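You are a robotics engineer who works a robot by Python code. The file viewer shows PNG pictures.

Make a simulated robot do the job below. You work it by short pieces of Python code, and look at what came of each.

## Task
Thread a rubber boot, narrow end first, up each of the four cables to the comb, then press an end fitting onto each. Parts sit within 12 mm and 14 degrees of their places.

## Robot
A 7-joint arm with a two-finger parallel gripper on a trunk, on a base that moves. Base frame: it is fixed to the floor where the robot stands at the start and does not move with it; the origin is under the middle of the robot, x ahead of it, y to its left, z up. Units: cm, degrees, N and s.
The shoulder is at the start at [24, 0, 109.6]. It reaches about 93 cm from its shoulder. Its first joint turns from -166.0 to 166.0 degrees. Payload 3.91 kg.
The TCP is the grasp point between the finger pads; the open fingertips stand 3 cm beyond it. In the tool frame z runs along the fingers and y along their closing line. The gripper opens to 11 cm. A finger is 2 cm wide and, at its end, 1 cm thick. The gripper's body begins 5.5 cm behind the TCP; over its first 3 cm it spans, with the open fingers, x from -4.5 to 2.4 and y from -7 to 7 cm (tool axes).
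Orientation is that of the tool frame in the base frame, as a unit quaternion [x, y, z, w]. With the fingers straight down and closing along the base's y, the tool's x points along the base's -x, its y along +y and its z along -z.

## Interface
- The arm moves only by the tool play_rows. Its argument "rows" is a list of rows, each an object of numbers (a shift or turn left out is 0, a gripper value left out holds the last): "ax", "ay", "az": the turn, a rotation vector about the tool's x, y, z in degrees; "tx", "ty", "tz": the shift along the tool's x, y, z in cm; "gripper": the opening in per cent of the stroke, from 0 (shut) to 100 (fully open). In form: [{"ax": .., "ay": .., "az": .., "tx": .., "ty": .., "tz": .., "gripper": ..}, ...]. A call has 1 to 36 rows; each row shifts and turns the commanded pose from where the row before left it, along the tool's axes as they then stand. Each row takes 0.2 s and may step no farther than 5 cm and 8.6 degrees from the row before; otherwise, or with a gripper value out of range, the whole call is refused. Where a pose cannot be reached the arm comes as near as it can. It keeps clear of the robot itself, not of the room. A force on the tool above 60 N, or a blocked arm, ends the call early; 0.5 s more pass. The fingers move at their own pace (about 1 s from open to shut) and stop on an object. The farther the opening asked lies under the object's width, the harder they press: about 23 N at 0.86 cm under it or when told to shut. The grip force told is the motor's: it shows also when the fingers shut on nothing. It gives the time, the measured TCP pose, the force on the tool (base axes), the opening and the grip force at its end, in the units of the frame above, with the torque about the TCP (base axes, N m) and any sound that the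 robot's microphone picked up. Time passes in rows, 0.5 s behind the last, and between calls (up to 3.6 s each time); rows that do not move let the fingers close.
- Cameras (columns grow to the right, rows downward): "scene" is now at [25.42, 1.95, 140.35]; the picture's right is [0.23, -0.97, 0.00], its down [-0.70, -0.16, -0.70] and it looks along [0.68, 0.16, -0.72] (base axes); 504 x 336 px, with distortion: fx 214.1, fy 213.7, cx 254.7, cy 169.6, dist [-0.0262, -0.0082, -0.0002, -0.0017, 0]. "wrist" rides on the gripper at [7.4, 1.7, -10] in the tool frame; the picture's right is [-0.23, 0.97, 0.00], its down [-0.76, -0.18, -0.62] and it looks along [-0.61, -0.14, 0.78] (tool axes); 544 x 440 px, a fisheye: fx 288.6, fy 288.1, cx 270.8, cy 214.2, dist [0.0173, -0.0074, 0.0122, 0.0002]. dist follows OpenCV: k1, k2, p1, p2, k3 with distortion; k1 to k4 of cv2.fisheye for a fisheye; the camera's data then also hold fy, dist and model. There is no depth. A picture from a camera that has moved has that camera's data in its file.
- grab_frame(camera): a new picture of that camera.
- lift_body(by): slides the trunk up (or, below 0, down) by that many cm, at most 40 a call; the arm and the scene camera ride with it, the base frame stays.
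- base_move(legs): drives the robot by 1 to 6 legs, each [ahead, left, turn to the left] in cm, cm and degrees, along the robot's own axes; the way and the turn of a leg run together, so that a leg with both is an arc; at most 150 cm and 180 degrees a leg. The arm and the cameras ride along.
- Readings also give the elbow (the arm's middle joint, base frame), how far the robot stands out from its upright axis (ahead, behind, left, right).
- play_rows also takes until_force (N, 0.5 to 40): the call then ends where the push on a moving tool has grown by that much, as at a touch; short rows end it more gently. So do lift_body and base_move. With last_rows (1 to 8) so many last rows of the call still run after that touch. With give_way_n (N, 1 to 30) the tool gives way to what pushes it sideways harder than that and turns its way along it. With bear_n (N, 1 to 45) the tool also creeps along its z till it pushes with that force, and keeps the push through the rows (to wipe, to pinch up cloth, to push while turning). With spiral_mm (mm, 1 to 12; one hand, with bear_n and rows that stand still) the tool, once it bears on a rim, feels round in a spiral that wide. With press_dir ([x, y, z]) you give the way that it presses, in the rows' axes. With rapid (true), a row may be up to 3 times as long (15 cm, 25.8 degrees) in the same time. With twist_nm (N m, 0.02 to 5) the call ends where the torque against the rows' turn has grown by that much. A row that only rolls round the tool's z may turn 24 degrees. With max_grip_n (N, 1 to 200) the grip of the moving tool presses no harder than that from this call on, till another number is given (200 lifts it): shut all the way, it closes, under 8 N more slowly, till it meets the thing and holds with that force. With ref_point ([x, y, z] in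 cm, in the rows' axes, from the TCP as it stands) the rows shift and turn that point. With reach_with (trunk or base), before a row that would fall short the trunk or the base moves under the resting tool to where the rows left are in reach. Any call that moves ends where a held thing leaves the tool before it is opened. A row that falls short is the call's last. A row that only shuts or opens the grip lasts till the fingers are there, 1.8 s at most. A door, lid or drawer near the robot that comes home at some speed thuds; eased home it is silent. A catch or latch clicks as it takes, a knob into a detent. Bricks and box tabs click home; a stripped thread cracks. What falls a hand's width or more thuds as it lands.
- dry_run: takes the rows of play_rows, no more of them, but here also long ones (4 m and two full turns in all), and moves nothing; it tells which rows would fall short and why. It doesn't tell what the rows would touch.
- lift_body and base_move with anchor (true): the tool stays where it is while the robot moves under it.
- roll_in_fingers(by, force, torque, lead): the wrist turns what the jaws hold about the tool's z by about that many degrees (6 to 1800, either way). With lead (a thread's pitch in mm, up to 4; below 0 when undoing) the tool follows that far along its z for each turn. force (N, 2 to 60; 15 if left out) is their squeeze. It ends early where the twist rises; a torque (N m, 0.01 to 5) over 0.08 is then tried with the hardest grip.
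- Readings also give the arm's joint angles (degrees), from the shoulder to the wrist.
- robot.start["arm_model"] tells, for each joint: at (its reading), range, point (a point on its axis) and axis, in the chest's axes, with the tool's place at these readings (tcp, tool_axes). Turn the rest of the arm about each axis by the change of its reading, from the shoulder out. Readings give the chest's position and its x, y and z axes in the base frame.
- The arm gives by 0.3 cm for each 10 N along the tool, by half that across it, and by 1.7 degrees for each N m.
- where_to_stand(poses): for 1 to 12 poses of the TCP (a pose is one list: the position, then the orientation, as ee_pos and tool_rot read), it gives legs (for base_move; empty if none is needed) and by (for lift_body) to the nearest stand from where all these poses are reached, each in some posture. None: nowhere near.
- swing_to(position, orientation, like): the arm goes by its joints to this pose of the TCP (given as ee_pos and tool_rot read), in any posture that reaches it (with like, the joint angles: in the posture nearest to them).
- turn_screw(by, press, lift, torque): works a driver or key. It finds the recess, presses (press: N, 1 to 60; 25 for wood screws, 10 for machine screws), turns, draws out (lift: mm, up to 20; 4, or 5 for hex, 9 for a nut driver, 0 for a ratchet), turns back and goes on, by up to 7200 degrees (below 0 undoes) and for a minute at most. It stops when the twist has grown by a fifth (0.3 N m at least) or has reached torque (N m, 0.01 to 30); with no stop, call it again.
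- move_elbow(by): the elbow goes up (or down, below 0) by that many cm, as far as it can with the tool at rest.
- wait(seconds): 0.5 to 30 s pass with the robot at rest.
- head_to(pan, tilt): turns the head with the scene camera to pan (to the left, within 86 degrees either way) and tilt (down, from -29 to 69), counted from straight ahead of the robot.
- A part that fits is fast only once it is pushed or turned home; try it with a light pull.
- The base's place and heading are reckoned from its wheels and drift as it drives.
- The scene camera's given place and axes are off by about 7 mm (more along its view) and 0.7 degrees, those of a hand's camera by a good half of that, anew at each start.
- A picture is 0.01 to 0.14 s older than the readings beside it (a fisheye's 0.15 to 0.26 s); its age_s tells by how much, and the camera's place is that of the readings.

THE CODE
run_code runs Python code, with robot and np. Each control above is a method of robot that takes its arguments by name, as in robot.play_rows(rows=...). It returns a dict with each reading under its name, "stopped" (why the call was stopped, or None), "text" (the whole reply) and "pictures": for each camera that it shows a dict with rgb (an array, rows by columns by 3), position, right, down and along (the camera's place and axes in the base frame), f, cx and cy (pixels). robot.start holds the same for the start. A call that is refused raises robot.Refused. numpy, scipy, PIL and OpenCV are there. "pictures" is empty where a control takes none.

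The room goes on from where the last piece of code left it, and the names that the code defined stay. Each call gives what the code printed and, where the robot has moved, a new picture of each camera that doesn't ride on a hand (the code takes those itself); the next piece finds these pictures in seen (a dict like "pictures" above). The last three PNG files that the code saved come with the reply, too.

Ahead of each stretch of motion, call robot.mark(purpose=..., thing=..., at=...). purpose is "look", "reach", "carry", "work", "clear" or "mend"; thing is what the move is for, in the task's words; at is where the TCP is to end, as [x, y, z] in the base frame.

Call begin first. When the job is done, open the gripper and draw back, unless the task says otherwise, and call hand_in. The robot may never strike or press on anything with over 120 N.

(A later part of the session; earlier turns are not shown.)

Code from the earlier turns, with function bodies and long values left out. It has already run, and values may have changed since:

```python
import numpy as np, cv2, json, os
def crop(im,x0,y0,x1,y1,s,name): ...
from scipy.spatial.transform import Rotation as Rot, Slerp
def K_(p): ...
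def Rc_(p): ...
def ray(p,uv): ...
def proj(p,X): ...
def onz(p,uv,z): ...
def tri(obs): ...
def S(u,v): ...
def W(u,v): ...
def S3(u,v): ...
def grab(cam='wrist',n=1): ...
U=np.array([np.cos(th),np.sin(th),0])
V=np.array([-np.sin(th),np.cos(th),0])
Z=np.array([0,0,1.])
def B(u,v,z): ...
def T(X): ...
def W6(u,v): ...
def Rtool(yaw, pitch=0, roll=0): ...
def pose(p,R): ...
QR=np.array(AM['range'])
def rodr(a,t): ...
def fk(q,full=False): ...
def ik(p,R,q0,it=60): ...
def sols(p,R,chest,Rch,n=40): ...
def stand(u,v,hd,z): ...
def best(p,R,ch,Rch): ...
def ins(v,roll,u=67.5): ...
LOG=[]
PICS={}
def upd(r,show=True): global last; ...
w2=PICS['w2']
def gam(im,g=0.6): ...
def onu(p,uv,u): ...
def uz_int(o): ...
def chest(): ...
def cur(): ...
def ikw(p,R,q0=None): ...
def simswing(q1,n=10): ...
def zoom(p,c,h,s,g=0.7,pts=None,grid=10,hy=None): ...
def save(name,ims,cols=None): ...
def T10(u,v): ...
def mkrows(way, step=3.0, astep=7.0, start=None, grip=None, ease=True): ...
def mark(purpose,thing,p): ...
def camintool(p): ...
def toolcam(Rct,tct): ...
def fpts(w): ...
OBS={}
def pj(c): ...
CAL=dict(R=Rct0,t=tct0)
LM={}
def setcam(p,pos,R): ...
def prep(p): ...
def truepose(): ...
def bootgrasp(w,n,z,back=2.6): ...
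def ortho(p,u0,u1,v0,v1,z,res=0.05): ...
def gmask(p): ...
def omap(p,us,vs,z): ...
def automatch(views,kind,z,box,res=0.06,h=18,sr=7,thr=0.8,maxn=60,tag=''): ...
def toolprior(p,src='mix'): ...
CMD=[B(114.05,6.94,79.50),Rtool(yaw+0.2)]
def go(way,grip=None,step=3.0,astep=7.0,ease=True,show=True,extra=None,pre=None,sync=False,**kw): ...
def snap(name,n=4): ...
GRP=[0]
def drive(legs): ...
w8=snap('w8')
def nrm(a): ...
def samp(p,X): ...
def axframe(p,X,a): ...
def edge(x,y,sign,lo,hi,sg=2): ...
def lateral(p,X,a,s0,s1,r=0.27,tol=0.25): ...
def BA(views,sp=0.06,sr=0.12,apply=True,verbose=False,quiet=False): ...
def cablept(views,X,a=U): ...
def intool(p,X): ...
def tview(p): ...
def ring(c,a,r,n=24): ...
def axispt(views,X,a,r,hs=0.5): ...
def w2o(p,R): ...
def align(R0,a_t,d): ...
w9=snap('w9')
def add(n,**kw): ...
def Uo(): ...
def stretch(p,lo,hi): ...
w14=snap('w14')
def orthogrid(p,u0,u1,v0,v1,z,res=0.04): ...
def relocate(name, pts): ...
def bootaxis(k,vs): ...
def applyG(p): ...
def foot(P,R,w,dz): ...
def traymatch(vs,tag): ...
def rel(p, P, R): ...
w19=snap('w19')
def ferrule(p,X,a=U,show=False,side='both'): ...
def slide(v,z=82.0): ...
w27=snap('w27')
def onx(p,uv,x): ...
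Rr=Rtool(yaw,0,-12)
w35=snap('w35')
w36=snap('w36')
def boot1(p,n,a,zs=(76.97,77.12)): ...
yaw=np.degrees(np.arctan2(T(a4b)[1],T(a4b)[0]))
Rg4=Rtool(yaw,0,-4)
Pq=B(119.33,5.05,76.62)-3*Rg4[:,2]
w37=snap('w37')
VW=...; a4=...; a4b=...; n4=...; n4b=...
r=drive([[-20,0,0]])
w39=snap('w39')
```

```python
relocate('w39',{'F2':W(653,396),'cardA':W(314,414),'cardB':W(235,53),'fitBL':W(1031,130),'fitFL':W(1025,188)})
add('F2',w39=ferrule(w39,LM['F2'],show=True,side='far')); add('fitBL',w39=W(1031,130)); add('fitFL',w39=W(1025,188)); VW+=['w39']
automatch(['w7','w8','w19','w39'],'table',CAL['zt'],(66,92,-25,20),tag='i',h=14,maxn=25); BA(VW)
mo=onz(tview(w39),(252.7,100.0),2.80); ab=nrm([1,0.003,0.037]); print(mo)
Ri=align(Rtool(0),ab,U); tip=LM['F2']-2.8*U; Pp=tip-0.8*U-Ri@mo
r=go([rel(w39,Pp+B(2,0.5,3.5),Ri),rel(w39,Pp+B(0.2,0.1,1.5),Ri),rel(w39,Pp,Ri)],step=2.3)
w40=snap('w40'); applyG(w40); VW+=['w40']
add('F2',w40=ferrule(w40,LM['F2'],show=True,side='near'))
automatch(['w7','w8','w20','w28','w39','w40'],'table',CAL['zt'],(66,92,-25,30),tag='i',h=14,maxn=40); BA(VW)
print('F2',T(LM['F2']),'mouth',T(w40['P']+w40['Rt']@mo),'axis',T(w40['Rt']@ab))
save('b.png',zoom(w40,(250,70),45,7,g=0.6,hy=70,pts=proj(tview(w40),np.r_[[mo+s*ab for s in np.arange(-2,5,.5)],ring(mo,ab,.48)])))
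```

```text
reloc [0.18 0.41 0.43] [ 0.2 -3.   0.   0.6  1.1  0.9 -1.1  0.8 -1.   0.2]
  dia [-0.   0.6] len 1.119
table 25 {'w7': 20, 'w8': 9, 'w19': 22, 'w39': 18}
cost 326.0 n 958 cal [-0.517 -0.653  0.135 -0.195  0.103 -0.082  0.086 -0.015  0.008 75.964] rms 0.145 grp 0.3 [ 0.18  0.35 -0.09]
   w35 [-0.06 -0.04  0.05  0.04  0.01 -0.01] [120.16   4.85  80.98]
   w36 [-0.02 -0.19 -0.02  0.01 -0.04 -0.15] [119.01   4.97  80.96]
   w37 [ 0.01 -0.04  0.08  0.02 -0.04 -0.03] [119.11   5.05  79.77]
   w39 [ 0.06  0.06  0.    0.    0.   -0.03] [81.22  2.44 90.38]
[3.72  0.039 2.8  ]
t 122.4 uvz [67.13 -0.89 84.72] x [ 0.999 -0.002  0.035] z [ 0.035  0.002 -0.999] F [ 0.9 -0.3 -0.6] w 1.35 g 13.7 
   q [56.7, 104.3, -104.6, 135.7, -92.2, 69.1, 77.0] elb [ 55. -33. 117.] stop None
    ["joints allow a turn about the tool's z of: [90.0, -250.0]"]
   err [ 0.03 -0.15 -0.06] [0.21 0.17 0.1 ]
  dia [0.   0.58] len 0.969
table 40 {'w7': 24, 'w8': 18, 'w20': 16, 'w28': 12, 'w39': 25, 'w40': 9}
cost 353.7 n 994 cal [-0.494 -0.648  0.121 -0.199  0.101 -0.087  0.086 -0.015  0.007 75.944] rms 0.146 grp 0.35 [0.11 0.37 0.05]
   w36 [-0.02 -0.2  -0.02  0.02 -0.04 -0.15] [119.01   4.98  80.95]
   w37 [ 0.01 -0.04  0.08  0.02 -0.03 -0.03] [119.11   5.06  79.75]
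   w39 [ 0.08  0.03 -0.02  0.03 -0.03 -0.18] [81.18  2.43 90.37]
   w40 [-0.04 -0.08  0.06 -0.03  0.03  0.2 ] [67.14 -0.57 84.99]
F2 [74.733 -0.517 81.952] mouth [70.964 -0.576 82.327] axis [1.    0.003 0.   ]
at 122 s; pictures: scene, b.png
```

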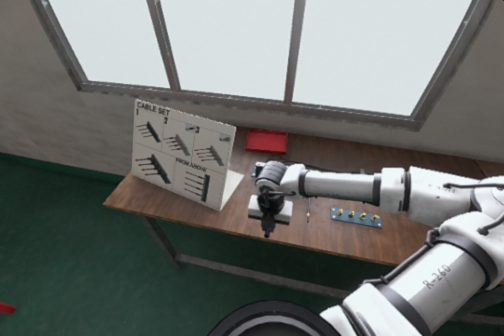

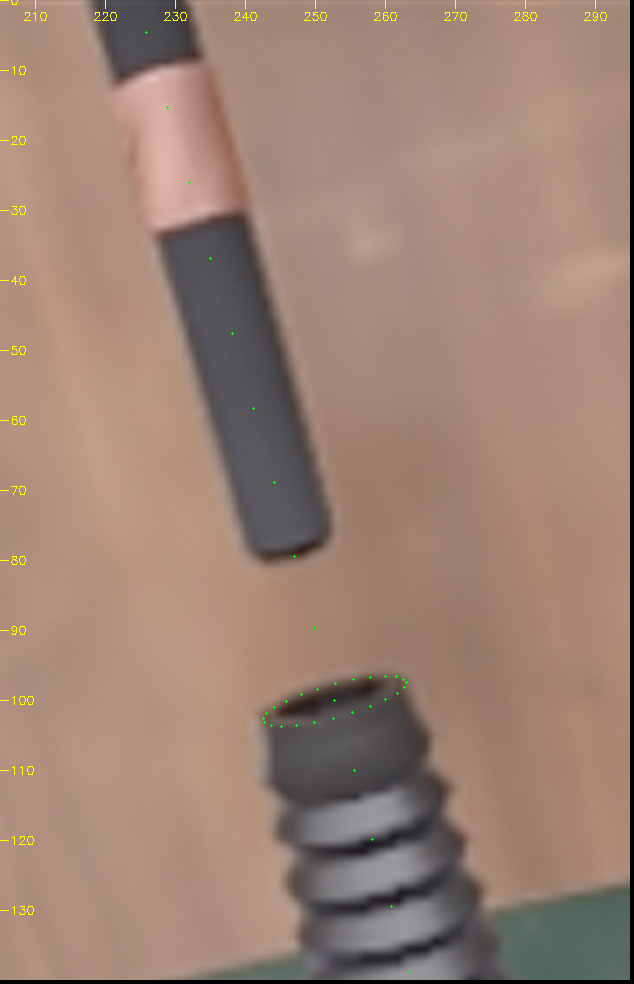

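```python
print('ee',T(toolprior(w40,'ee')[0]),'cam',T(toolprior(w40,'cam')[0]),'cmd',T(w40['cmd'][0]),last['chest position'])
print([l['chest position'][2] for l in LOG])
automatch(['w7','w8','w20','w28','w39','w40'],'table',CAL['zt'],(66,92,-25,30),tag='i',h=14,maxn=30)
automatch(['w8','w9','w20','w28','w40'],'table',CAL['zt'],(66,80,-20,18),tag='j',h=12,maxn=40); BA(VW,sp=0.1)
print('F2',T(LM['F2']),'mouth',T(w40['P']+w40['Rt']@mo),'axis',T(w40['Rt']@ab))
for k in ('F1','F2','F3','F4'):
    print(k,np.round(lateral(w40,LM[k],U,-2.4,-1.5),3),np.round(lateral(w39,LM[k],U,-2.,-1.),3))
crop(gam(w40['rgb'],0.8),0,0,544,440,2,'wrist.png')
```

```text
ee [67.128 -0.886 84.72 ] cam [67.023 -0.888 84.77 ] cmd [67.098 -0.738 84.776] [23.58, 2.74, 109.63]
[109.67, 109.69, 109.68, 109.68, 109.68, 109.68, 109.54, 109.53, 109.53, 109.53, 109.53, 109.53, 109.54, 109.54, 109.53, 109.62, 109.63, 109.64, 109.63, 109.63, 109.58, 109.57, 109.57, 109.57, 109.57, 109.81, 109.82, 109.81, 109.81, 109.81, 109.61, 109.58, 109.58, 109.58, 109.58, 109.57, 109.58, 109.58, 109.58, 109.59, 109.58, 109.58, 109.58, 109.58, 109.6, 109.63]
table 30 {'w7': 15, 'w8': 13, 'w20': 14, 'w28': 11, 'w39': 18, 'w40': 12}
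table 36 {'w8': 20, 'w9': 24, 'w20': 25, 'w28': 21, 'w40': 22}
cost 341.4 n 1085 cal [-0.479 -0.664  0.156 -0.191  0.105 -0.112  0.092 -0.013  0.005 75.967] rms 0.142 grp 0.36 [0.12 0.39 0.04]
   w36 [ 0.   -0.13 -0.02  0.02 -0.05 -0.18] [119.02   4.95  80.91]
   w37 [ 0.02 -0.03  0.08  0.02 -0.04 -0.04] [119.12   5.04  79.73]
   w39 [ 0.05  0.03 -0.05  0.03 -0.03 -0.19] [81.18  2.45 90.35]
   w40 [-0.04 -0.08  0.07 -0.03  0.04  0.23] [67.14 -0.54 85.  ]
F2 [74.746 -0.497 81.967] mouth [70.965 -0.553 82.342] axis [1.    0.004 0.   ]
F1 [-0.23   0.575] [0.102 0.234]
F2 [0.004 0.593] [0.065 0.479]
F3 [0.186 0.585] [0.187 0.577]
F4 [-0.173  0.599] [-0.169  0.587]
at 122 s; pictures: wrist.png
```

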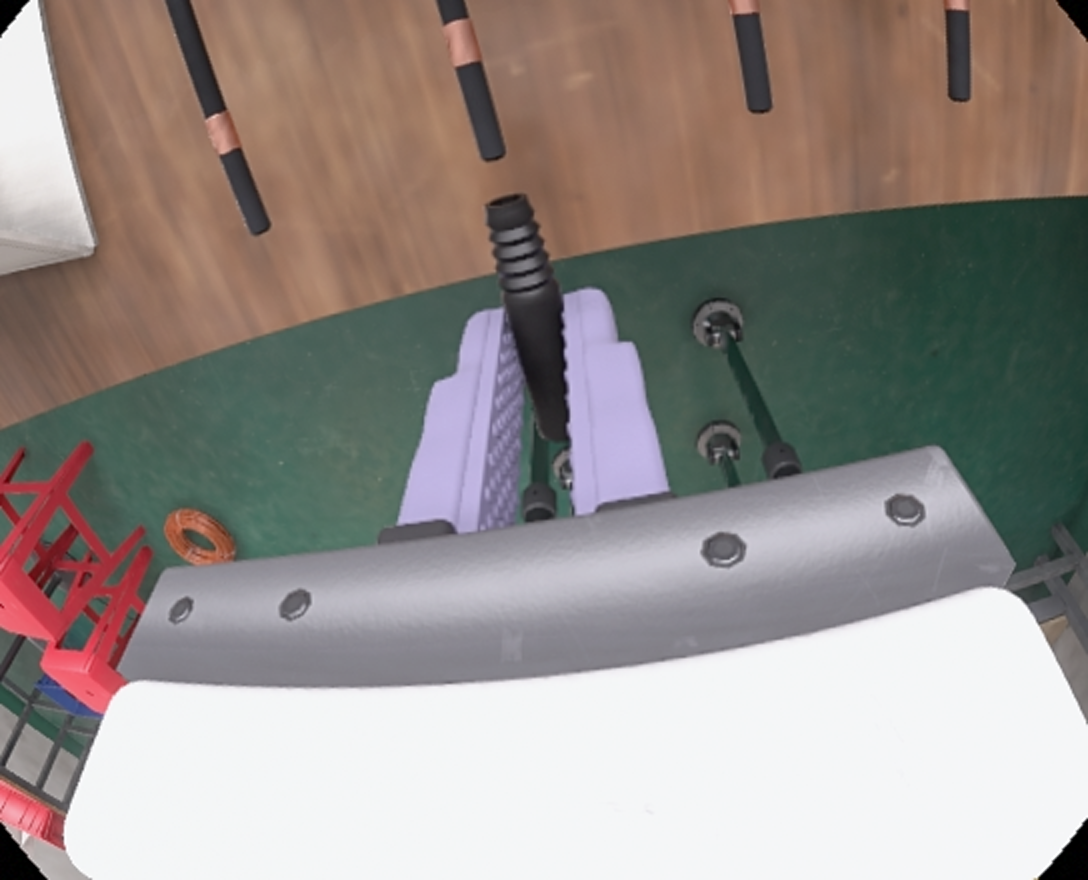

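```python
tip=LM['F2']-2.8*U-0.02*Z
mark('work','rubber boot',B(91.9,-0.5,82)-Ri@mo)
r=go([rel(w40,tip-0.7*U-Ri@mo,Ri),rel(w40,tip-0.4*U-Ri@mo,Ri)],step=0.25,ease=False)
w41=snap('w41'); applyG(w41); VW+=['w41']
add('F2',w41=ferrule(w41,LM['F2'],show=True,side='near'))
automatch(['w8','w9','w20','w28','w40','w41'],'table',CAL['zt'],(66,80,-20,18),tag='j',h=12,maxn=40); BA(VW,sp=0.1)
M=w41['P']+w41['Rt']@mo; print('F2',T(LM['F2']),'mouth',T(M),'axis',T(w41['Rt']@ab))
if np.linalg.norm(T(M-LM['F2'])[1:])<0.17:
    tip=LM['F2']-2.8*U
    r=go([rel(w41,tip-0.25*U-Ri@mo,Ri),rel(w41,tip+1.0*U-Ri@mo,Ri)],step=0.2,until_force=7)
    w42=snap('w42'); save('b.png',[zoom(p,(250,70),45,7,g=0.6,hy=70,pts=proj(tview(p),[mo+s*ab for s in np.arange(-2,5,.5)])) for p in (w41,w42)])
```

```text
t 123.7 uvz [67.71 -0.66 84.28] x [ 0.999 -0.005  0.036] z [ 0.036 -0.004 -0.999] F [-0.1  0.   1. ] w 1.35 g 14.0 
   q [55.6, 104.0, -105.3, 134.4, -92.6, 69.1, 77.2] elb [ 55. -32. 118.] stop None
    ["joints allow a turn about the tool's z of: [90.0, -250.0]"]
   err [ 0.03  0.01 -0.1 ] [-0.04  0.11  0.08]
  dia [0.    0.601] len 1.008
table 36 {'w8': 24, 'w9': 23, 'w20': 24, 'w28': 17, 'w40': 15, 'w41': 22}
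cost 347.6 n 1099 cal [-0.479 -0.671  0.16  -0.192  0.106 -0.111  0.092 -0.013  0.005 75.972] rms 0.142 grp 0.37 [0.13 0.37 0.01]
   w37 [ 0.02 -0.03  0.08  0.02 -0.04 -0.04] [119.12   5.04  79.74]
   w39 [ 0.05  0.03 -0.05  0.03 -0.01 -0.17] [81.19  2.45 90.35]
   w40 [-0.05 -0.09  0.04 -0.04  0.06  0.26] [67.15 -0.54 85.01]
   w41 [ 0.08  0.02  0.02  0.01 -0.04 -0.08] [67.8  -0.39 84.2 ]
F2 [74.748 -0.493 81.971] mouth [71.622 -0.433 81.533] axis [ 1.    -0.002 -0.001]
at 124 s; pictures: scene
```

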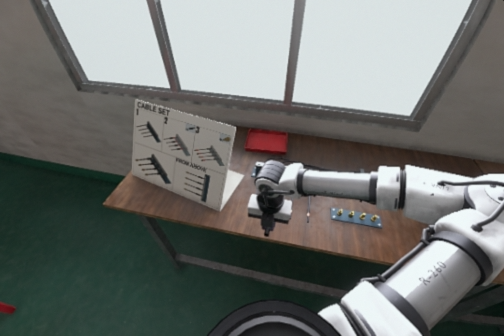

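```python
ps=[robot.grab_frame(camera='wrist')['pictures']['wrist'] for i in range(5)]
for q in ps:
    t=tview(w41); t['f32']=q['rgb'].astype(np.float32); print(q['age_s'],ferrule(t,intool(w41,LM['F2']),a=ab,side='near'))
print(OBS['F2']['w41'])
w42=snap('w42'); applyG(w42); VW+=['w42']
add('F2',w42=ferrule(w42,LM['F2'],show=True,side='near'))
automatch(['w8','w9','w20','w28','w41','w42'],'table',CAL['zt'],(66,80,-20,18),tag='k',h=12,maxn=30); BA(VW,sp=0.1)
M=w42['P']+w42['Rt']@mo; print('F2',T(LM['F2']),'mouth',T(M))
```

```text
0.203 [234.162  34.314]
0.203 [234.161  34.33 ]
0.203 [234.163  34.316]
0.203 [234.166  34.321]
0.203 [234.165  34.321]
[234.136  34.421]
  dia [0.  0.6] len 1.006
table 30 {'w8': 19, 'w9': 18, 'w20': 21, 'w28': 14, 'w41': 19, 'w42': 18}
cost 383.8 n 1209 cal [-0.479 -0.68   0.161 -0.193  0.109 -0.111  0.092 -0.013  0.005 75.976] rms 0.142 grp 0.38 [ 0.13  0.37 -0.01]
   w39 [ 0.04  0.03 -0.06  0.02 -0.01 -0.15] [81.19  2.46 90.35]
   w40 [-0.05 -0.1   0.03 -0.04  0.07  0.27] [67.15 -0.53 85.01]
   w41 [ 0.1   0.01  0.02  0.01 -0.03 -0.07] [67.81 -0.39 84.19]
   w42 [ 0.07  0.03  0.02  0.01 -0.03 -0.06] [67.81 -0.39 84.2 ]
F2 [74.75  -0.49  81.975] mouth [71.624 -0.428 81.529]
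at 124 s; pictures: none, as the robot has not moved
```

```python
STILL=[{},{}]
tip=LM['F2']-2.8*U
r=go([rel(w42,tip-0.3*U-Ri@mo,Ri)],step=0.25,ease=False,extra=STILL)
w43=snap('w43'); applyG(w43); VW=[v for v in VW if v not in ('w42',)]+['w43']
add('F2',w43=ferrule(w43,LM['F2'],show=True,side='near'))
automatch(['w8','w9','w20','w28','w43'],'table',CAL['zt'],(66,80,-20,18),tag='k',h=12,maxn=30); BA(VW,sp=0.1)
M=w43['P']+w43['Rt']@mo; print('F2',T(LM['F2']),'mouth',T(M),'axis',T(w43['Rt']@ab))
if np.linalg.norm(T(M-LM['F2'])[1:])<0.2:
    tip=LM['F2']-2.8*U
    r=go([rel(w43,tip-0.2*U-Ri@mo,Ri),rel(w43,tip+1.0*U-Ri@mo,Ri)],step=0.18,until_force=7)
    w44=snap('w44'); save('b.png',[zoom(p,(250,70),45,7,g=0.6,hy=70,pts=proj(tview(p),[mo+s*ab for s in np.arange(-2,5,.5)])) for p in (w43,w44)])
```

```text
t 124.7 uvz [67.8  -0.9  84.82] x [ 0.999 -0.003  0.036] z [ 0.036 -0.004 -0.999] F [-0.7 -0.3 -0.1] w 1.35 g 14.1 
   q [56.2, 104.3, -104.5, 134.5, -91.7, 69.3, 76.5] elb [ 55. -33. 118.] stop None
    ['mean force: [-0.03, -0.13, -0.08]', "joints allow a turn about the tool's z of: [90.0, -240.0]"]
   err [ 0.1  -0.15 -0.  ] [-0.19  0.19  0.11]
  dia [0.    0.599] len 1.008
table 30 {'w8': 19, 'w9': 17, 'w20': 22, 'w28': 14, 'w43': 19}
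cost 388.6 n 1191 cal [-0.48  -0.673  0.159 -0.192  0.107 -0.11   0.092 -0.013  0.005 75.977] rms 0.144 grp 0.38 [ 0.13  0.39 -0.01]
   w39 [ 0.04  0.03 -0.07  0.03 -0.03 -0.14] [81.19  2.46 90.35]
   w40 [-0.05 -0.09  0.02 -0.03  0.05  0.28] [67.15 -0.53 85.01]
   w41 [ 0.08  0.01  0.01  0.02 -0.05 -0.05] [67.81 -0.39 84.2 ]
   w43 [ 0.03  0.01  0.05 -0.01  0.03 -0.1 ] [67.84 -0.53 84.67]
F2 [74.751 -0.491 81.973] mouth [71.66  -0.566 82.006] axis [ 1.     0.    -0.001]
t 126.9 uvz [68.93 -0.69 84.65] x [ 0.999 -0.003  0.036] z [ 0.036 -0.004 -0.999] F [-0.8  0.7 -0.3] w 1.35 g 13.6 
   q [55.1, 104.0, -104.6, 132.2, -91.1, 69.4, 75.3] elb [ 56. -32. 118.] stop None
    ["joints allow a turn about the tool's z of: [90.0, -240.0]"]
   err [-0.05 -0.   -0.14] [-0.29  0.27  0.12]
at 127 s; pictures: scene, b.png
```

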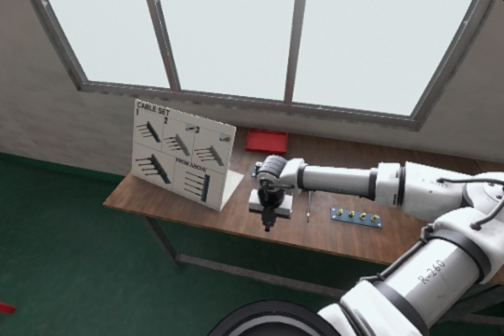

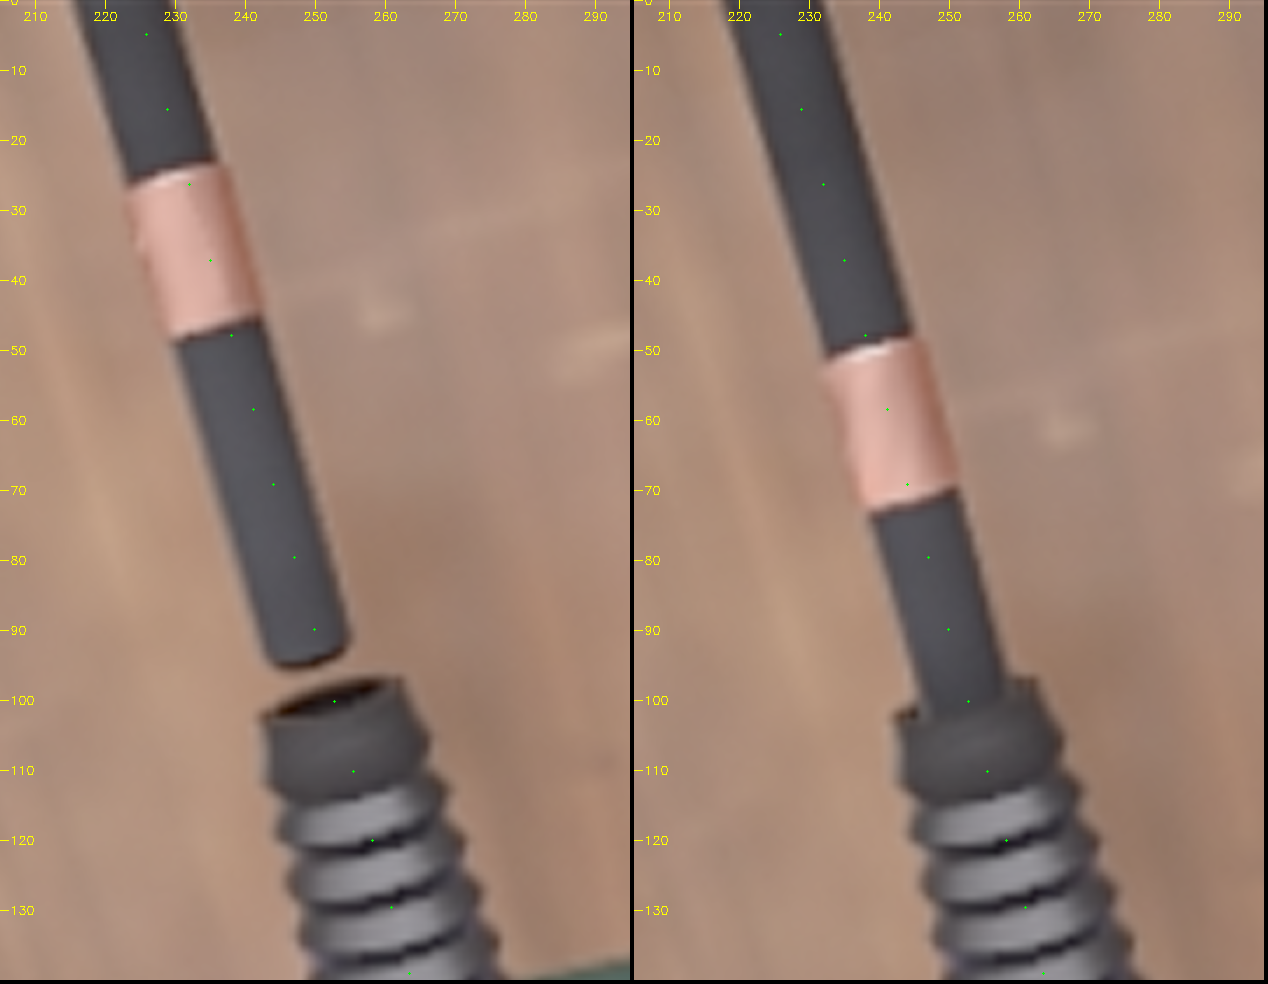

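```python
r=slide(-0.5,81.98)
w45=snap('w45'); applyG(w45); print(T(w45['P']+w45['Rt']@mo)); crop(gam(w45['rgb'],0.7),0,0,544,440,2,'wrist.png')
for v in ('w14','w22','w45'): applyG(PICS[v])
add('fitBL',w22=W(945,325)); add('fitFL',w22=W(935,385))
VW+=['w14','w22','w45']; automatch(['w2','w3','w7','w19','w14','w22','w45'],'table',CAL['zt'],(70,105,-45,12),tag='l',h=14,maxn=40); BA(VW,sp=0.1)
def sideview(p,c,h=4.5,w=1.6,res=0.01,a=Z,s0=-0.8):
    n,b=axframe(p,c,a); s=np.arange(h,s0,-res);t=np.arange(-w,w,res); o=gam(np.clip(samp(p,c+s[:,None,None]*a+t[None,:,None]*b),0,255),0.8).copy()
    for y in np.arange(-1.5,1.6,0.5):
        for z in np.arange(np.ceil(s0*2)/2,h,0.5): cv2.circle(o,(int(round((y+w)/res)),int(round((h-z)/res))),2 if y%1==0 and z%1==0 else 1,(0,255,0),-1)
    return o
for v,uv in (('w2',W(571,17)),('w3',(506.7,171.8)),('w22',W(1007,383)),('w19',W(1040,163))): add('top1',**{v:uv})
X,e=tri([(PICS[v],o) for v,o in OBS['top1'].items()]); print(T(X),e); c=X.copy();c[2]=76.5
save('a.png',[sideview(PICS[v],c) for v in ('w14','w22','w19','w45')])
```

```text
t 136.6 uvz [88.   -0.79 84.55] x [ 0.999 -0.003  0.036] z [ 0.036 -0.002 -0.999] F [-0.2  0.3  0.3] w 1.35 g 14.6 
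   q [39.8, 98.4, -105.0, 93.6, -83.9, 73.4, 51.5] elb [ 63. -26. 114.] stop stopped in row 30: the force on the tool changed by as much as was asked; the commanded pose now lies on the row's line, as far along as the tool got
    ["joints allow a turn about the tool's z of: [120.0, -220.0]", "stopped in row 30: the force on the tool changed by as much as was asked; the commanded pose now lies on the row's line, as far along as the tool got"]
   err [ 0.92  0.12 -0.1 ] [-0.1   0.05  0.01]
[91.884 -0.434 81.841]
table 40 {'w2': 16, 'w3': 15, 'w7': 22, 'w19': 22, 'w14': 12, 'w22': 10, 'w45': 7}
cost 427.6 n 1297 cal [-0.49  -0.667  0.159 -0.188  0.106 -0.112  0.093 -0.013  0.005 75.976] rms 0.145 grp 0.4 [ 0.09  0.38 -0.02]
   w43 [ 0.03  0.    0.05 -0.01  0.05 -0.09] [67.81 -0.53 84.68]
   w14 [ 0.   -0.02 -0.09 -0.02  0.05 -0.02] [ 88.16 -12.45  84.54]
   w22 [ 0.01  0.01  0.06 -0.02  0.04 -0.01] [87.52 -6.54 84.56]
   w45 [ 0.    0.    0.04 -0.02 -0.08 -0.05] [88.01 -0.49 84.44]
[ 80.961 -23.824  79.174] [array([ 0.3, -0.7]), array([ 0.1, -0.3]), array([ 0.2, -0. ]), array([ 0.1, -0.5])]
at 137 s; pictures: scene, wrist.png, a.png
```

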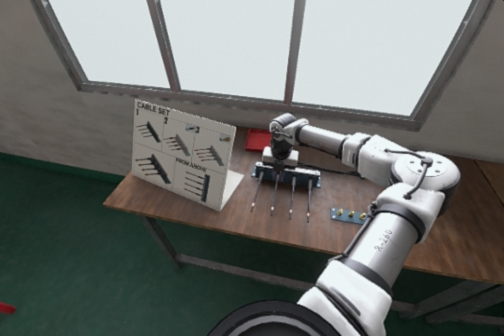

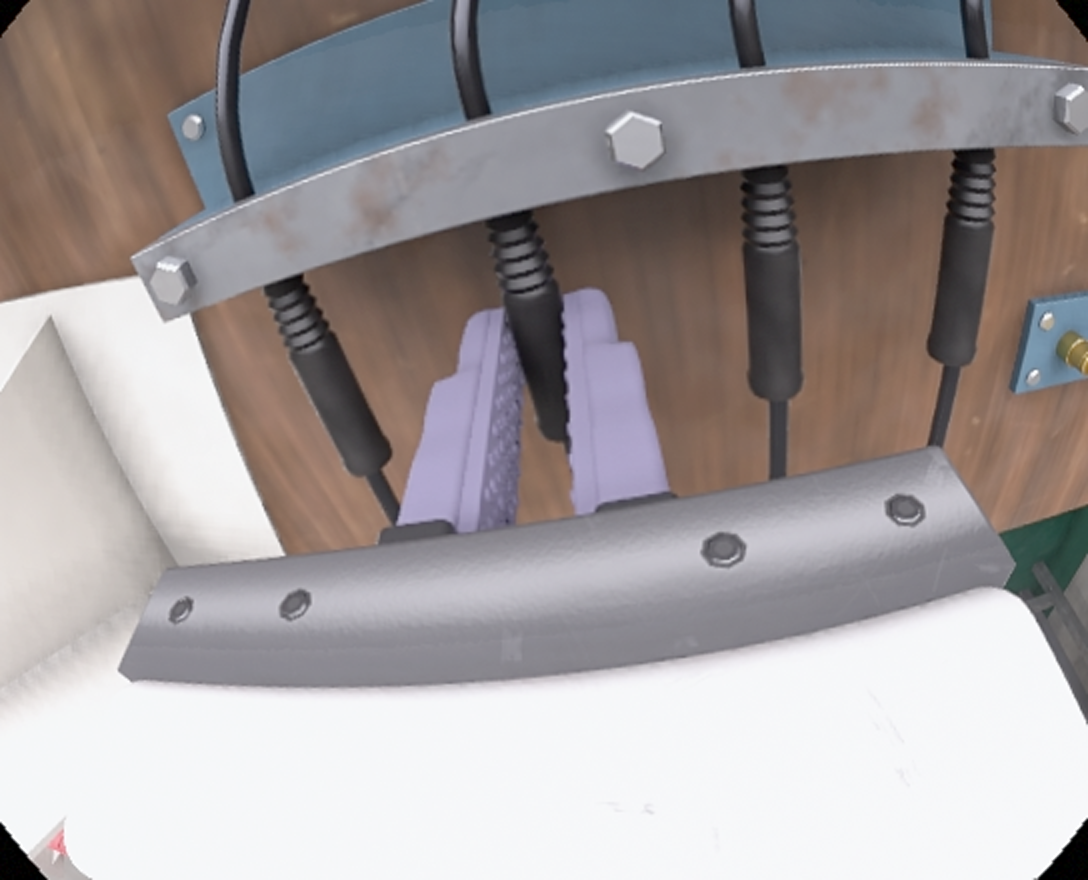

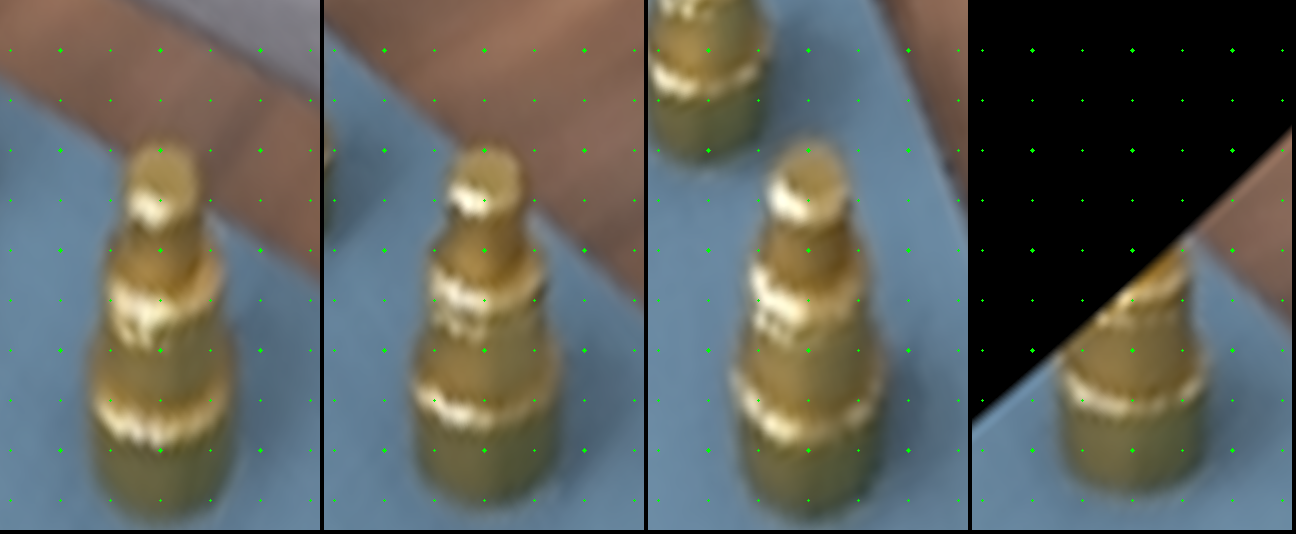

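```python
def longrows(way,start=None):
    pp,RR=start or tuple(CMD); rows=[]
    for p,R in way:
        d=RR.T@(p-pp);a=np.degrees(Rot.from_matrix(RR.T@R).as_rotvec()); rows.append(dict(zip(['tx','ty','tz','ax','ay','az'],[float(x) for x in np.r_[d,a]])));pp,RR=p,R
    return rows
Rh=Rtool(0,90); print(T(Rh.T))
for vf,vc in ((-23.8,5.5),(-34.3,-12.5),(-30.8,-6.5)):
    way=[(B(88,-0.8,89),Rtool(0)),(B(81,vf,86),Rtool(0)),(B(81,vf,79.7),Rtool(0)),(B(81,vf,84),Rtool(0)),(B(68,-18,86),Rtool(0,60)),(B(66,vc,82),Rh),(B(71,vc,82),Rh)]
    print(robot.dry_run(rows=longrows(way))['text'])
for st in [(9.3,-4.5,-1,109.6),(9.3,-4.5,-1,116.5),(-1,-12,-1,109.6),(-3,-4.5,-1,109.6)]:
    ch,Rch=stand(*st); print(st); q=np.array(last['joint angles'])
    for p,R in [(B(81,-34.3,79.7),Rtool(0)),(B(74,-25,86),Rtool(0,30)),(B(68,-18,86),Rtool(0,60)),(B(66,-12.5,82),Rh),(B(66,-4,82),Rh),(B(66,5.5,82),Rh)]:
        q,ok=ik(Rch.T@(p-ch),Rch.T@R,q); print('  ',q.round(),ok,T(ch+Rch@fk(q,True)[2][3]).round())
print('table edge',T(onz(w40,W(800,217),76)),T(onz(w40,W(200,352),76)))
```

```text
[[ 0.  0.  1.]
 [-0. -1.  0.]
 [ 1.  0. -0.]]
would fall short: row 5, 6, 7 (row 5: joint 4 at its end (1 is at the shoulder); short by 2.0 cm and 8.0 degrees; the last pose is in reach with the trunk moved by 5.0 cm; with reach_with the robot looks for a place from which the rows are in reach)
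would fall short: row 5, 6, 7 (row 5: joint 4 at its end (1 is at the shoulder); short by 2.2 cm and 6.0 degrees; another posture of the arm reaches the last pose; with reach_with the robot looks for a place from which the rows are in reach)
would fall short: row 5, 6, 7 (row 5: joint 4 at its end (1 is at the shoulder); short by 2.1 cm and 7.0 degrees; another posture of the arm reaches the last pose; with reach_with the robot looks for a place from which the rows are in reach)
(9.3, -4.5, -1, 109.6)
   [  72.   95. -110.   87.  -83.   71.   13.] True [ 47. -38. 112.]
   [  94.  102. -106.  130. -113.   46.   45.] True [ 34. -40. 116.]
   [ 121.   70. -119.  147. -164.   46.   47.] False [ 18. -35.  95.]
   [ 164.   49. -147.  142. -164.    4.   -1.] False [  9. -13.  84.]
   [ 164.   44. -147.  147. -164.    9.  -13.] False [ 11. -13.  82.]
   [ 164.   40. -147.  147. -164.   13.  -13.] False [ 13. -12.  80.]
(9.3, -4.5, -1, 116.5)
   [  70.   90. -115.   83.  -87.   65.   12.] True [ 48. -38. 115.]
   [  91.   96. -115.  126. -125.   43.   50.] True [ 35. -41. 119.]
   [ 134.   55. -130.  143. -164.   42.   26.] True [ 15. -27.  94.]
   [ 164.   50. -147.  132. -146.   -7.  -20.] False [  9. -14.  91.]
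   [ 164.   47. -147.  139. -121.   -3.  -64.] False [ 10. -13.  90.]
   [ 164.   41. -147.  147. -164.    2.  -49.] False [ 13. -12.  87.]
(-1, -12, -1, 109.6)
   [  53.   92. -108.   71.  -82.   74.   15.] True [ 47. -40. 110.]
   [  72.  103. -107.  118. -113.   49.   57.] True [ 37. -45. 117.]
   [  92.   58. -108.  141. -164.   64.   54.] False [ 24. -42.  90.]
   [ 164.   28. -147.  136. -164.   15.    3.] False [  9. -18.  77.]
   [ 164.   28. -147.  142. -164.   15.   10.] False [ 10. -18.  76.]
   [ 164.   28. -147.  147. -164.   16.   16.] False [ 10. -18.  76.]
(-3, -4.5, -1, 109.6)
   [  50.   90. -107.   53.  -80.   76.    0.] True [ 46. -31. 108.]
   [  76.  101. -107.  109. -105.   46.   40.] True [ 32. -39. 115.]
   [  94.   75. -108.  134. -164.   48.   63.] False [ 21. -39.  99.]
   [ 156.   26. -147.  128. -164.   15.   -2.] False [ 10. -12.  76.]
   [ 164.   25. -147.  135. -164.   15.    6.] False [  9. -10.  76.]
   [ 164.   25. -147.  140. -164.   15.   15.] False [  9. -10.  76.]
table edge [67.046 -9.81  76.   ] [67.085 14.916 76.   ]
at 137 s; pictures: scene
```

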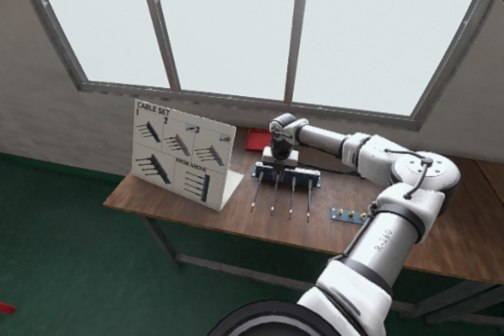

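```python
def ikp(p,R,q0,qp,it=120):
    # IK with a pull toward the middle of the ranges and a preferred shoulder posture
    q=np.array(q0,float); mid=QR.mean(1);hr=(QR[:,1]-QR[:,0])/2
    for i in range(it):
        pp,RR,pts,axs=fk(q,True); e=np.r_[(p-pp)/30,Rot.from_matrix(R@RR.T).as_rotvec()]
        J=np.r_[np.cross(axs,pp-pts).T/30,axs.T]; Ji=J.T@np.linalg.inv(J@J.T+1e-4*np.eye(6))
        g=-0.05*((q-mid)/hr)**5; g[1]+=0.002*(qp-q[1])
        dq=Ji@e+(np.eye(7)-Ji@J)@g*(i<it-10); dq*=min(1,0.2/max(np.abs(dq).max(),1e-9)); q=np.clip(q+np.degrees(dq),QR[:,0],QR[:,1])
    return q,np.linalg.norm(e)<1e-3
for st in [(-1,-12,-1,109.6),(-5,-12,-1,109.6),(-5,-4.5,-1,109.6),(-6,-16,-1,109.6)]:
    ch,Rch=stand(*st); print(st); q=np.array([53,92,-108,71,98,-74,-150.])
    for p,R in [(B(81,-34.3,79.7),Rtool(20)),(B(81,-23.8,79.7),Rtool(20)),(B(74,-23,86),Rtool(10,30)),(B(68,-18,86),Rtool(0,60)),(B(67,-12.5,82),Rh),(B(67,-4,82),Rh),(B(67,5.5,82),Rh)]:
        q,ok=ikp(Rch.T@(p-ch),Rch.T@R,q,95); print('  ',q.round(),ok,T(ch+Rch@fk(q,True)[2][3]).round())
P=[pose(B(81,-34.3,79.7),Rtool(0)),pose(B(81,-23.8,79.7),Rtool(0)),pose(B(66,-12.5,82),Rh),pose(B(66,5.5,82),Rh),pose(B(71,5.5,82),Rh)]
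print(robot.where_to_stand(poses=P)['text'])
```

```text
(-1, -12, -1, 109.6)
   [  55.   87. -101.   71.   91.  -79. -172.] False [ 46. -40. 107.]
   [  49.   89. -103.   79.   91.  -77. -171.] True [ 49. -38. 108.]
   [  74.   93. -101.  118.   68.  -54. -139.] True [ 36. -46. 111.]
   [  78.   90. -117.  140.    4.  -60.  -87.] True [ 33. -47. 108.]
   [  64.   79. -140.  131.  -48.  -83.  -63.] True [ 40. -43. 100.]
   [  46.   77. -137.  129.  -40.  -97.  -66.] True [ 48. -36.  99.]
   [  26.   75. -131.  123.  -30. -108.  -65.] True [ 55. -26.  98.]
(-5, -12, -1, 109.6)
   [  47.   85.  -98.   57.   91.  -80. -172.] False [ 45. -37. 106.]
   [  43.   87. -101.   67.   91.  -79. -172.] False [ 47. -35. 107.]
   [  68.   93. -101.  110.   71.  -54. -142.] True [ 35. -45. 111.]
   [  74.   90. -115.  134.    7.  -57.  -87.] True [ 31. -46. 108.]
   [  60.   80. -136.  126.  -44.  -80.  -61.] True [ 38. -42. 101.]
   [  44.   79. -134.  124.  -36.  -93.  -63.] True [ 45. -35. 100.]
   [  26.   78. -130.  118.  -26. -102.  -62.] True [ 51. -26. 100.]
(-5, -4.5, -1, 109.6)
   [  46.   84.  -96.   44.   90.  -81. -172.] False [ 46. -29. 106.]
   [  46.   86.  -99.   61.   91.  -80. -172.] False [ 46. -29. 106.]
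   [  74.   93. -101.  105.   78.  -51. -156.] True [ 31. -39. 111.]
   [  85.   91. -114.  131.    9.  -44.  -94.] True [ 25. -41. 109.]
   [  73.   82. -136.  124.  -51.  -68.  -57.] True [ 31. -38. 102.]
   [  58.   80. -136.  126.  -43.  -82.  -61.] True [ 39. -34. 101.]
   [  40.   78. -133.  123.  -34.  -95.  -63.] True [ 47. -26. 100.]
(-6, -16, -1, 109.6)
   [  44.   85.  -99.   58.   91.  -80. -172.] False [ 46. -39. 106.]
   [  38.   87. -101.   66.   92.  -79. -172.] False [ 48. -36. 107.]
   [  63.   93. -101.  110.   69.  -55. -137.] True [ 37. -47. 111.]
   [  66.   90. -115.  133.    8.  -63.  -84.] True [ 35. -48. 108.]
   [  52.   80. -134.  124.  -40.  -85.  -62.] True [ 41. -43. 101.]
   [  36.   79. -132.  121.  -31.  -96.  -63.] True [ 47. -35. 100.]
   [  18.   79. -128.  113.  -21. -104.  -61.] True [ 52. -25. 101.]
legs: [[0.0, -7.5, 0.0], [0.0, 0.0, 15.0]]
by: 0.0
at 137 s; pictures: scene
```

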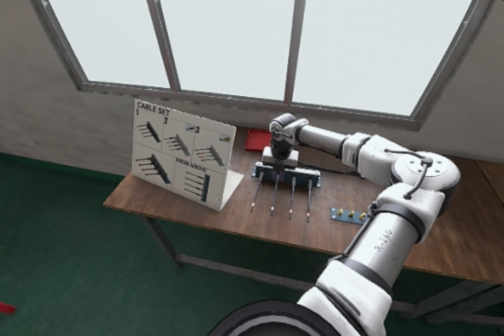

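```python
print('posts',T(onz(w8,W(683,313),0)),T(onz(w8,W(690,428),0)),'coil',T(onz(w8,W(197,530),0)))
crop(gam(w9['rgb'],0.6),272,100,544,440,3,'a.png')
mark('clear','rubber boot',B(88,-5,90))
p=T(CMD[0])
r=go([(B(p[0],p[1],87.2),CMD[1]),(B(88,-2,89.3),Rtool(-3)),(B(88,-5,90.5),Rtool(-15))],pre=[{'gripper':22}],step=2.5,extra=[{}])
w46=snap('w46'); applyG(w46); crop(gam(w46['rgb'],0.7),0,0,544,440,2,'wrist.png')
```

```text
posts [ 21.487 -22.088   0.   ] [ -7.662 -20.707  -0.   ] coil [-13.49 122.1    0.  ]
t 138.9 uvz [88.01 -5.25 90.48] x [ 0.968 -0.25   0.   ] z [ 0.001  0.004 -1.   ] F [-0.1 -0.9  0.7] w 2.44 g 0.0 
   q [44.6, 103.4, -101.1, 92.8, -76.8, 78.5, 59.2] elb [ 60. -28. 117.] stop None
    ["joints allow a turn about the tool's z of: [120.0, -230.0]"]
   err [ 0.01 -0.25 -0.02] [ 0.22 -0.07  0.51]
at 139 s; pictures: scene, a.png, wrist.png
```

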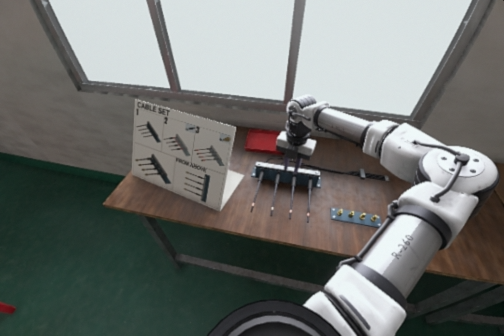

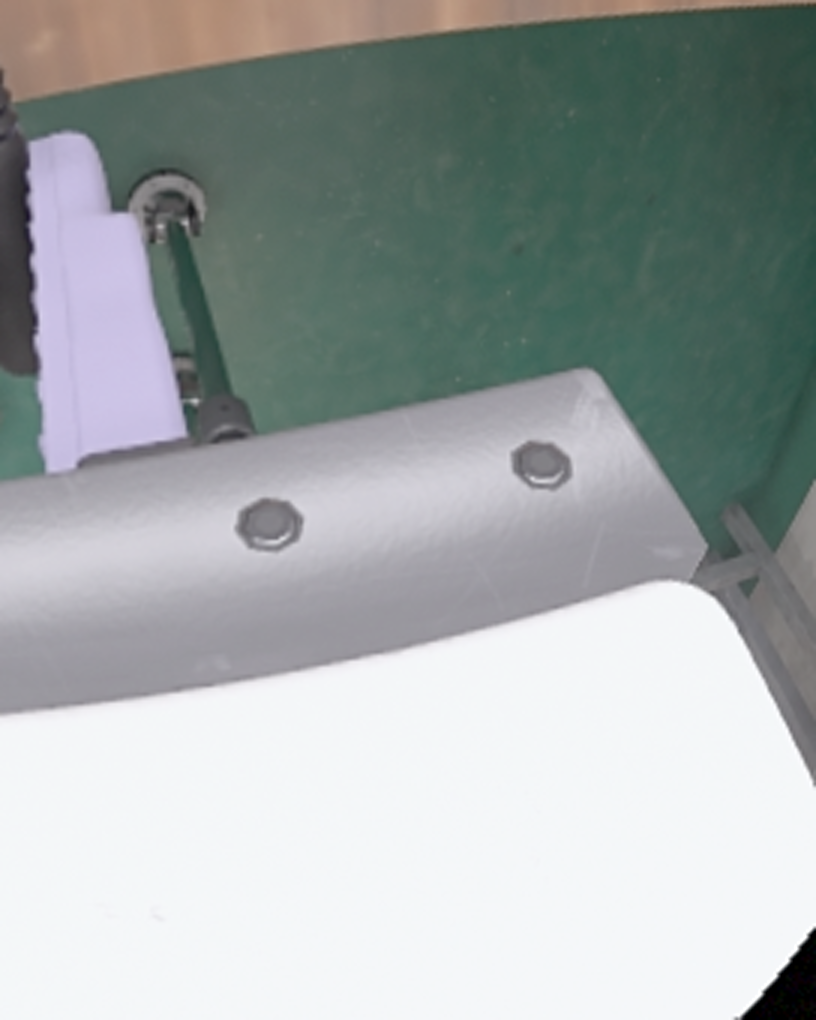

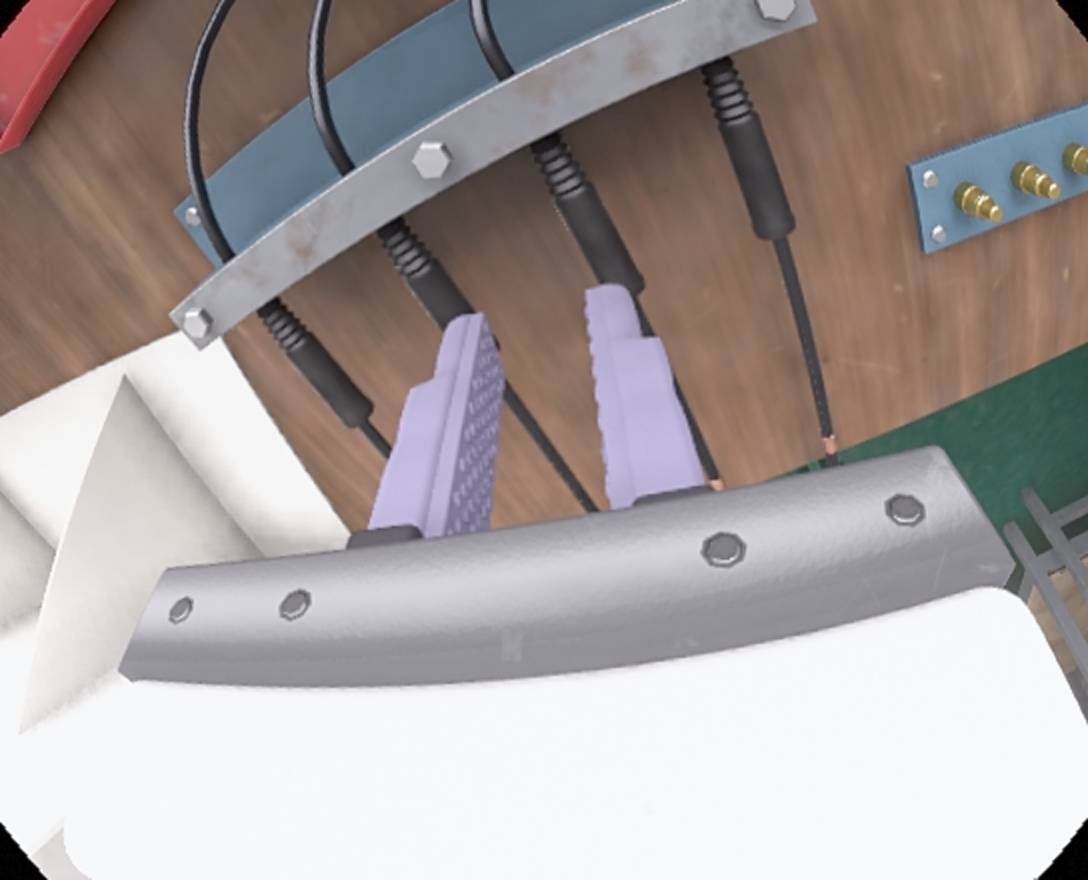

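```python
mark('reach','end fitting',B(81,-23.8,79.7))
Gprev=CAL['G'][GRP[0]]
r=drive([[-12.5,-8.5,0]]); CAL['G'][GRP[0]]=Gprev
w47=snap('w47'); applyG(w47); crop(gam(w47['rgb'],0.8),0,0,544,440,2,'wrist.png')
print({k:(proj(w47,LM[k])*2+.5).round() for k in ('fitBL','fitFL','F1','F2','F3','F4','cardA')})
```

```text
t 140.6 uvz [ 75.12 -13.48  90.5 ] x [ 0.968 -0.252  0.   ] z [ 0.001  0.004 -1.   ] F [ 0.1 -0.4 -0.5] w 2.44 g 0.0 
   q [44.6, 103.4, -101.2, 92.7, -76.8, 78.5, 59.1] elb [ 48. -36. 117.] stop None
   base [ -3.477 -12.977   0.   ] 17.5
{'fitBL': array([663., -37.]), 'fitFL': array([697.,  32.]), 'F1': array([211., 450.]), 'F2': array([290., 403.]), 'F3': array([398., 344.]), 'F4': array([536., 274.]), 'cardA': array([165., 471.])}
at 141 s; pictures: scene, wrist.png
```

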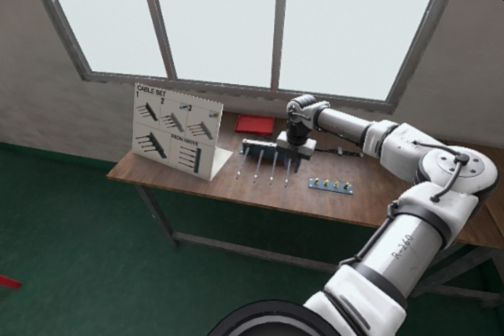

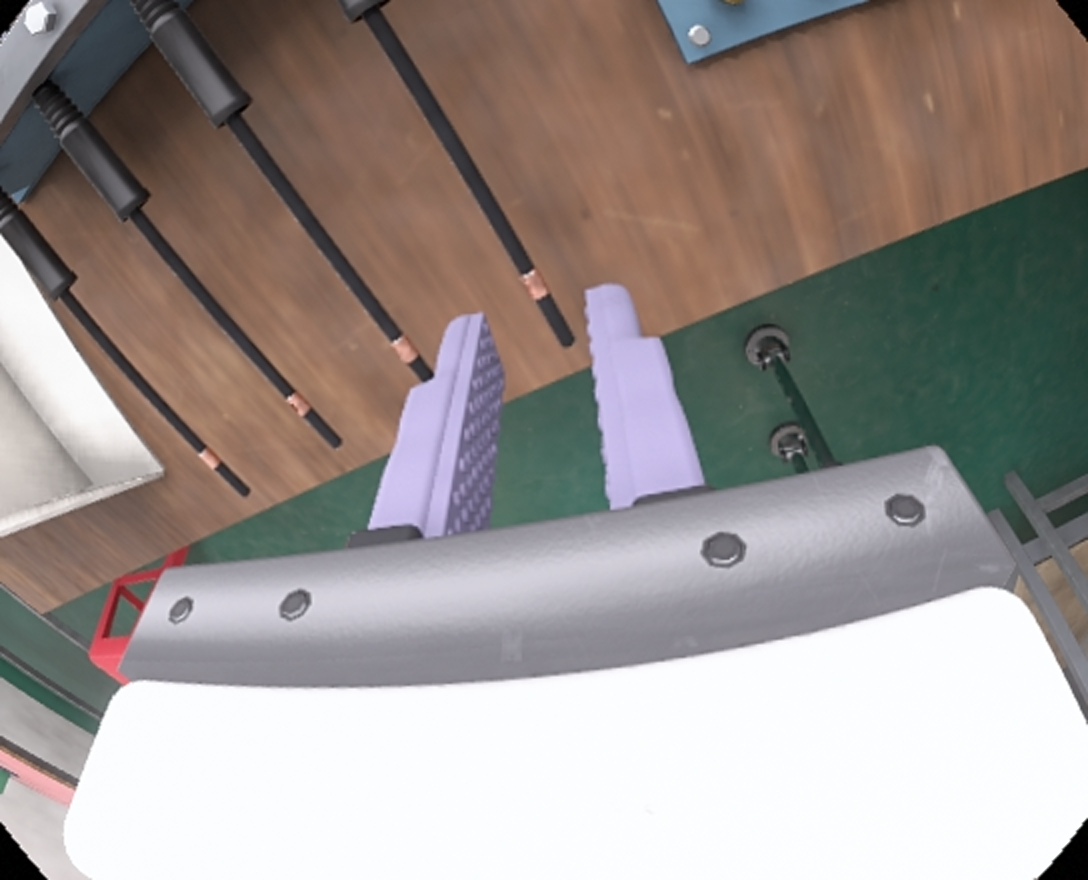

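```python
relocate('w47',{'fitFL':W(699,35),'cardA':W(164,473),'cM':W(38,16)})
add('fitFL',w47=W(699,35),w46=W(939,234)); add('fitBL',w46=W(931,179)); add('cM',w46=W(432,160))
VW=['w2','w3','w4','w7','w8','w9','w14','w15','w19','w20','w22','w27','w28','w39','w43','w45','w46','w47']
automatch(['w7','w8','w9','w19','w46','w47'],'table',CAL['zt'],(66,95,-42,18),tag='m',h=14,maxn=40); BA(VW,sp=0.1)
for k,uv in (('1',W(209,459)),('2',W(299,405)),('3',W(404,349)),('4',W(535,284))):
    add('G'+k,w47=ferrule(w47,onz(w47,uv,81.9),show=True,side='far' if k=='3' else 'both'))
add('G1',w43=ferrule(w43,LM['F1']+0.2*V,show=True)); add('G3',w39=ferrule(w39,onz(w39,W(801,370),81.9),show=True),w27=ferrule(w27,onz(w27,W(817,381),81.9),show=True)); add('G4',w39=ferrule(w39,onz(w39,W(918,349),81.9),show=True),w19=ferrule(w19,onz(w19,W(853,348),81.9),show=True))
BA(VW,sp=0.1,quiet=True); print({k:T(LM[k]).round(2) for k in ('F1','F3','F4','G1','G3','G4','fitBL','fitFL','top1')})
def yel(I): return I[...,2]-I[...,0]
def latf(p,X,a,s0,s1,r,tol=0.25,f=yel):
    n,b=axframe(p,X,a); s=np.arange(s0,s1,0.03);t=np.arange(-r-tol-0.3,r+tol+0.3,0.01)
    I=f(samp(p,X+s[:,None,None]*a+t[None,:,None]*b)).mean(0)
    e0=edge(t,I,-1,-r-tol,-r+tol);e1=edge(t,I,1,r-tol,r+tol); return (e0+e1)/2,e1-e0
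save('a.png',[orthogrid(p,77,85,-39,-19,z,0.03) for p in (w2,w14) for z in (76.55,79.2)],2)
```

```text
reloc [0.27 0.32 0.55] [-0.7 -0.1  0.5 -1.   0.7  0.2]
table 40 {'w7': 26, 'w8': 18, 'w9': 15, 'w19': 22, 'w46': 16, 'w47': 24}
cost 285.6 n 1024 cal [-0.532 -0.688  0.175 -0.168  0.115 -0.13   0.099 -0.011  0.002 76.011] rms 0.137 grp 0.42 [ 0.22  0.43 -0.08]
   w43 [ 0.02 -0.02  0.07 -0.02  0.04 -0.04] [67.79 -0.5  84.71]
   w45 [-0.01 -0.    0.06 -0.02 -0.09 -0.02] [88.   -0.48 84.46]
   w46 [-0.02  0.08 -0.05 -0.02  0.06  0.09] [88.05 -4.64 90.49]
   w47 [-0.05 -0.05  0.01  0.    0.   -0.08] [ 75.41 -13.06  90.4 ]
  dia [ 0.007  0.551 -0.007  0.561] len 1.056
  dia [-0.03   0.53   0.03   0.547] len 1.016
  dia [0.    0.561] len 1.058
  dia [ 0.015  0.567 -0.015  0.59 ] len 1.035
  dia [ 0.011  0.573 -0.011  0.583] len 1.015
  dia [-0.012  0.541  0.012  0.609] len 1.078
  dia [-0.009  0.563  0.009  0.583] len 1.057
  dia [ 0.011  0.568 -0.011  0.589] len 1.111
  dia [ 0.009  0.561 -0.009  0.585] len 1.034
cost 285.8 n 1032 cal [-0.532 -0.689  0.175 -0.168  0.116 -0.13   0.099 -0.011  0.002 76.011] rms 0.136 grp 0.41 [ 0.22  0.42 -0.08]
{'F1': array([74.7 ,  5.54, 82.02]), 'F3': array([74.72, -6.48, 82.02]), 'F4': array([ 74.73, -12.49,  82.01]), 'G1': array([74.69,  5.79, 82.01]), 'G3': array([74.71, -6.66, 82.03]), 'G4': array([ 74.72, -12.28,  82.05]), 'fitBL': array([ 82.48, -21.87,  76.74]), 'fitFL': array([ 79.46, -21.89,  76.71]), 'top1': array([ 80.92, -23.83,  79.19])}
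at 141 s; pictures: a.png
```

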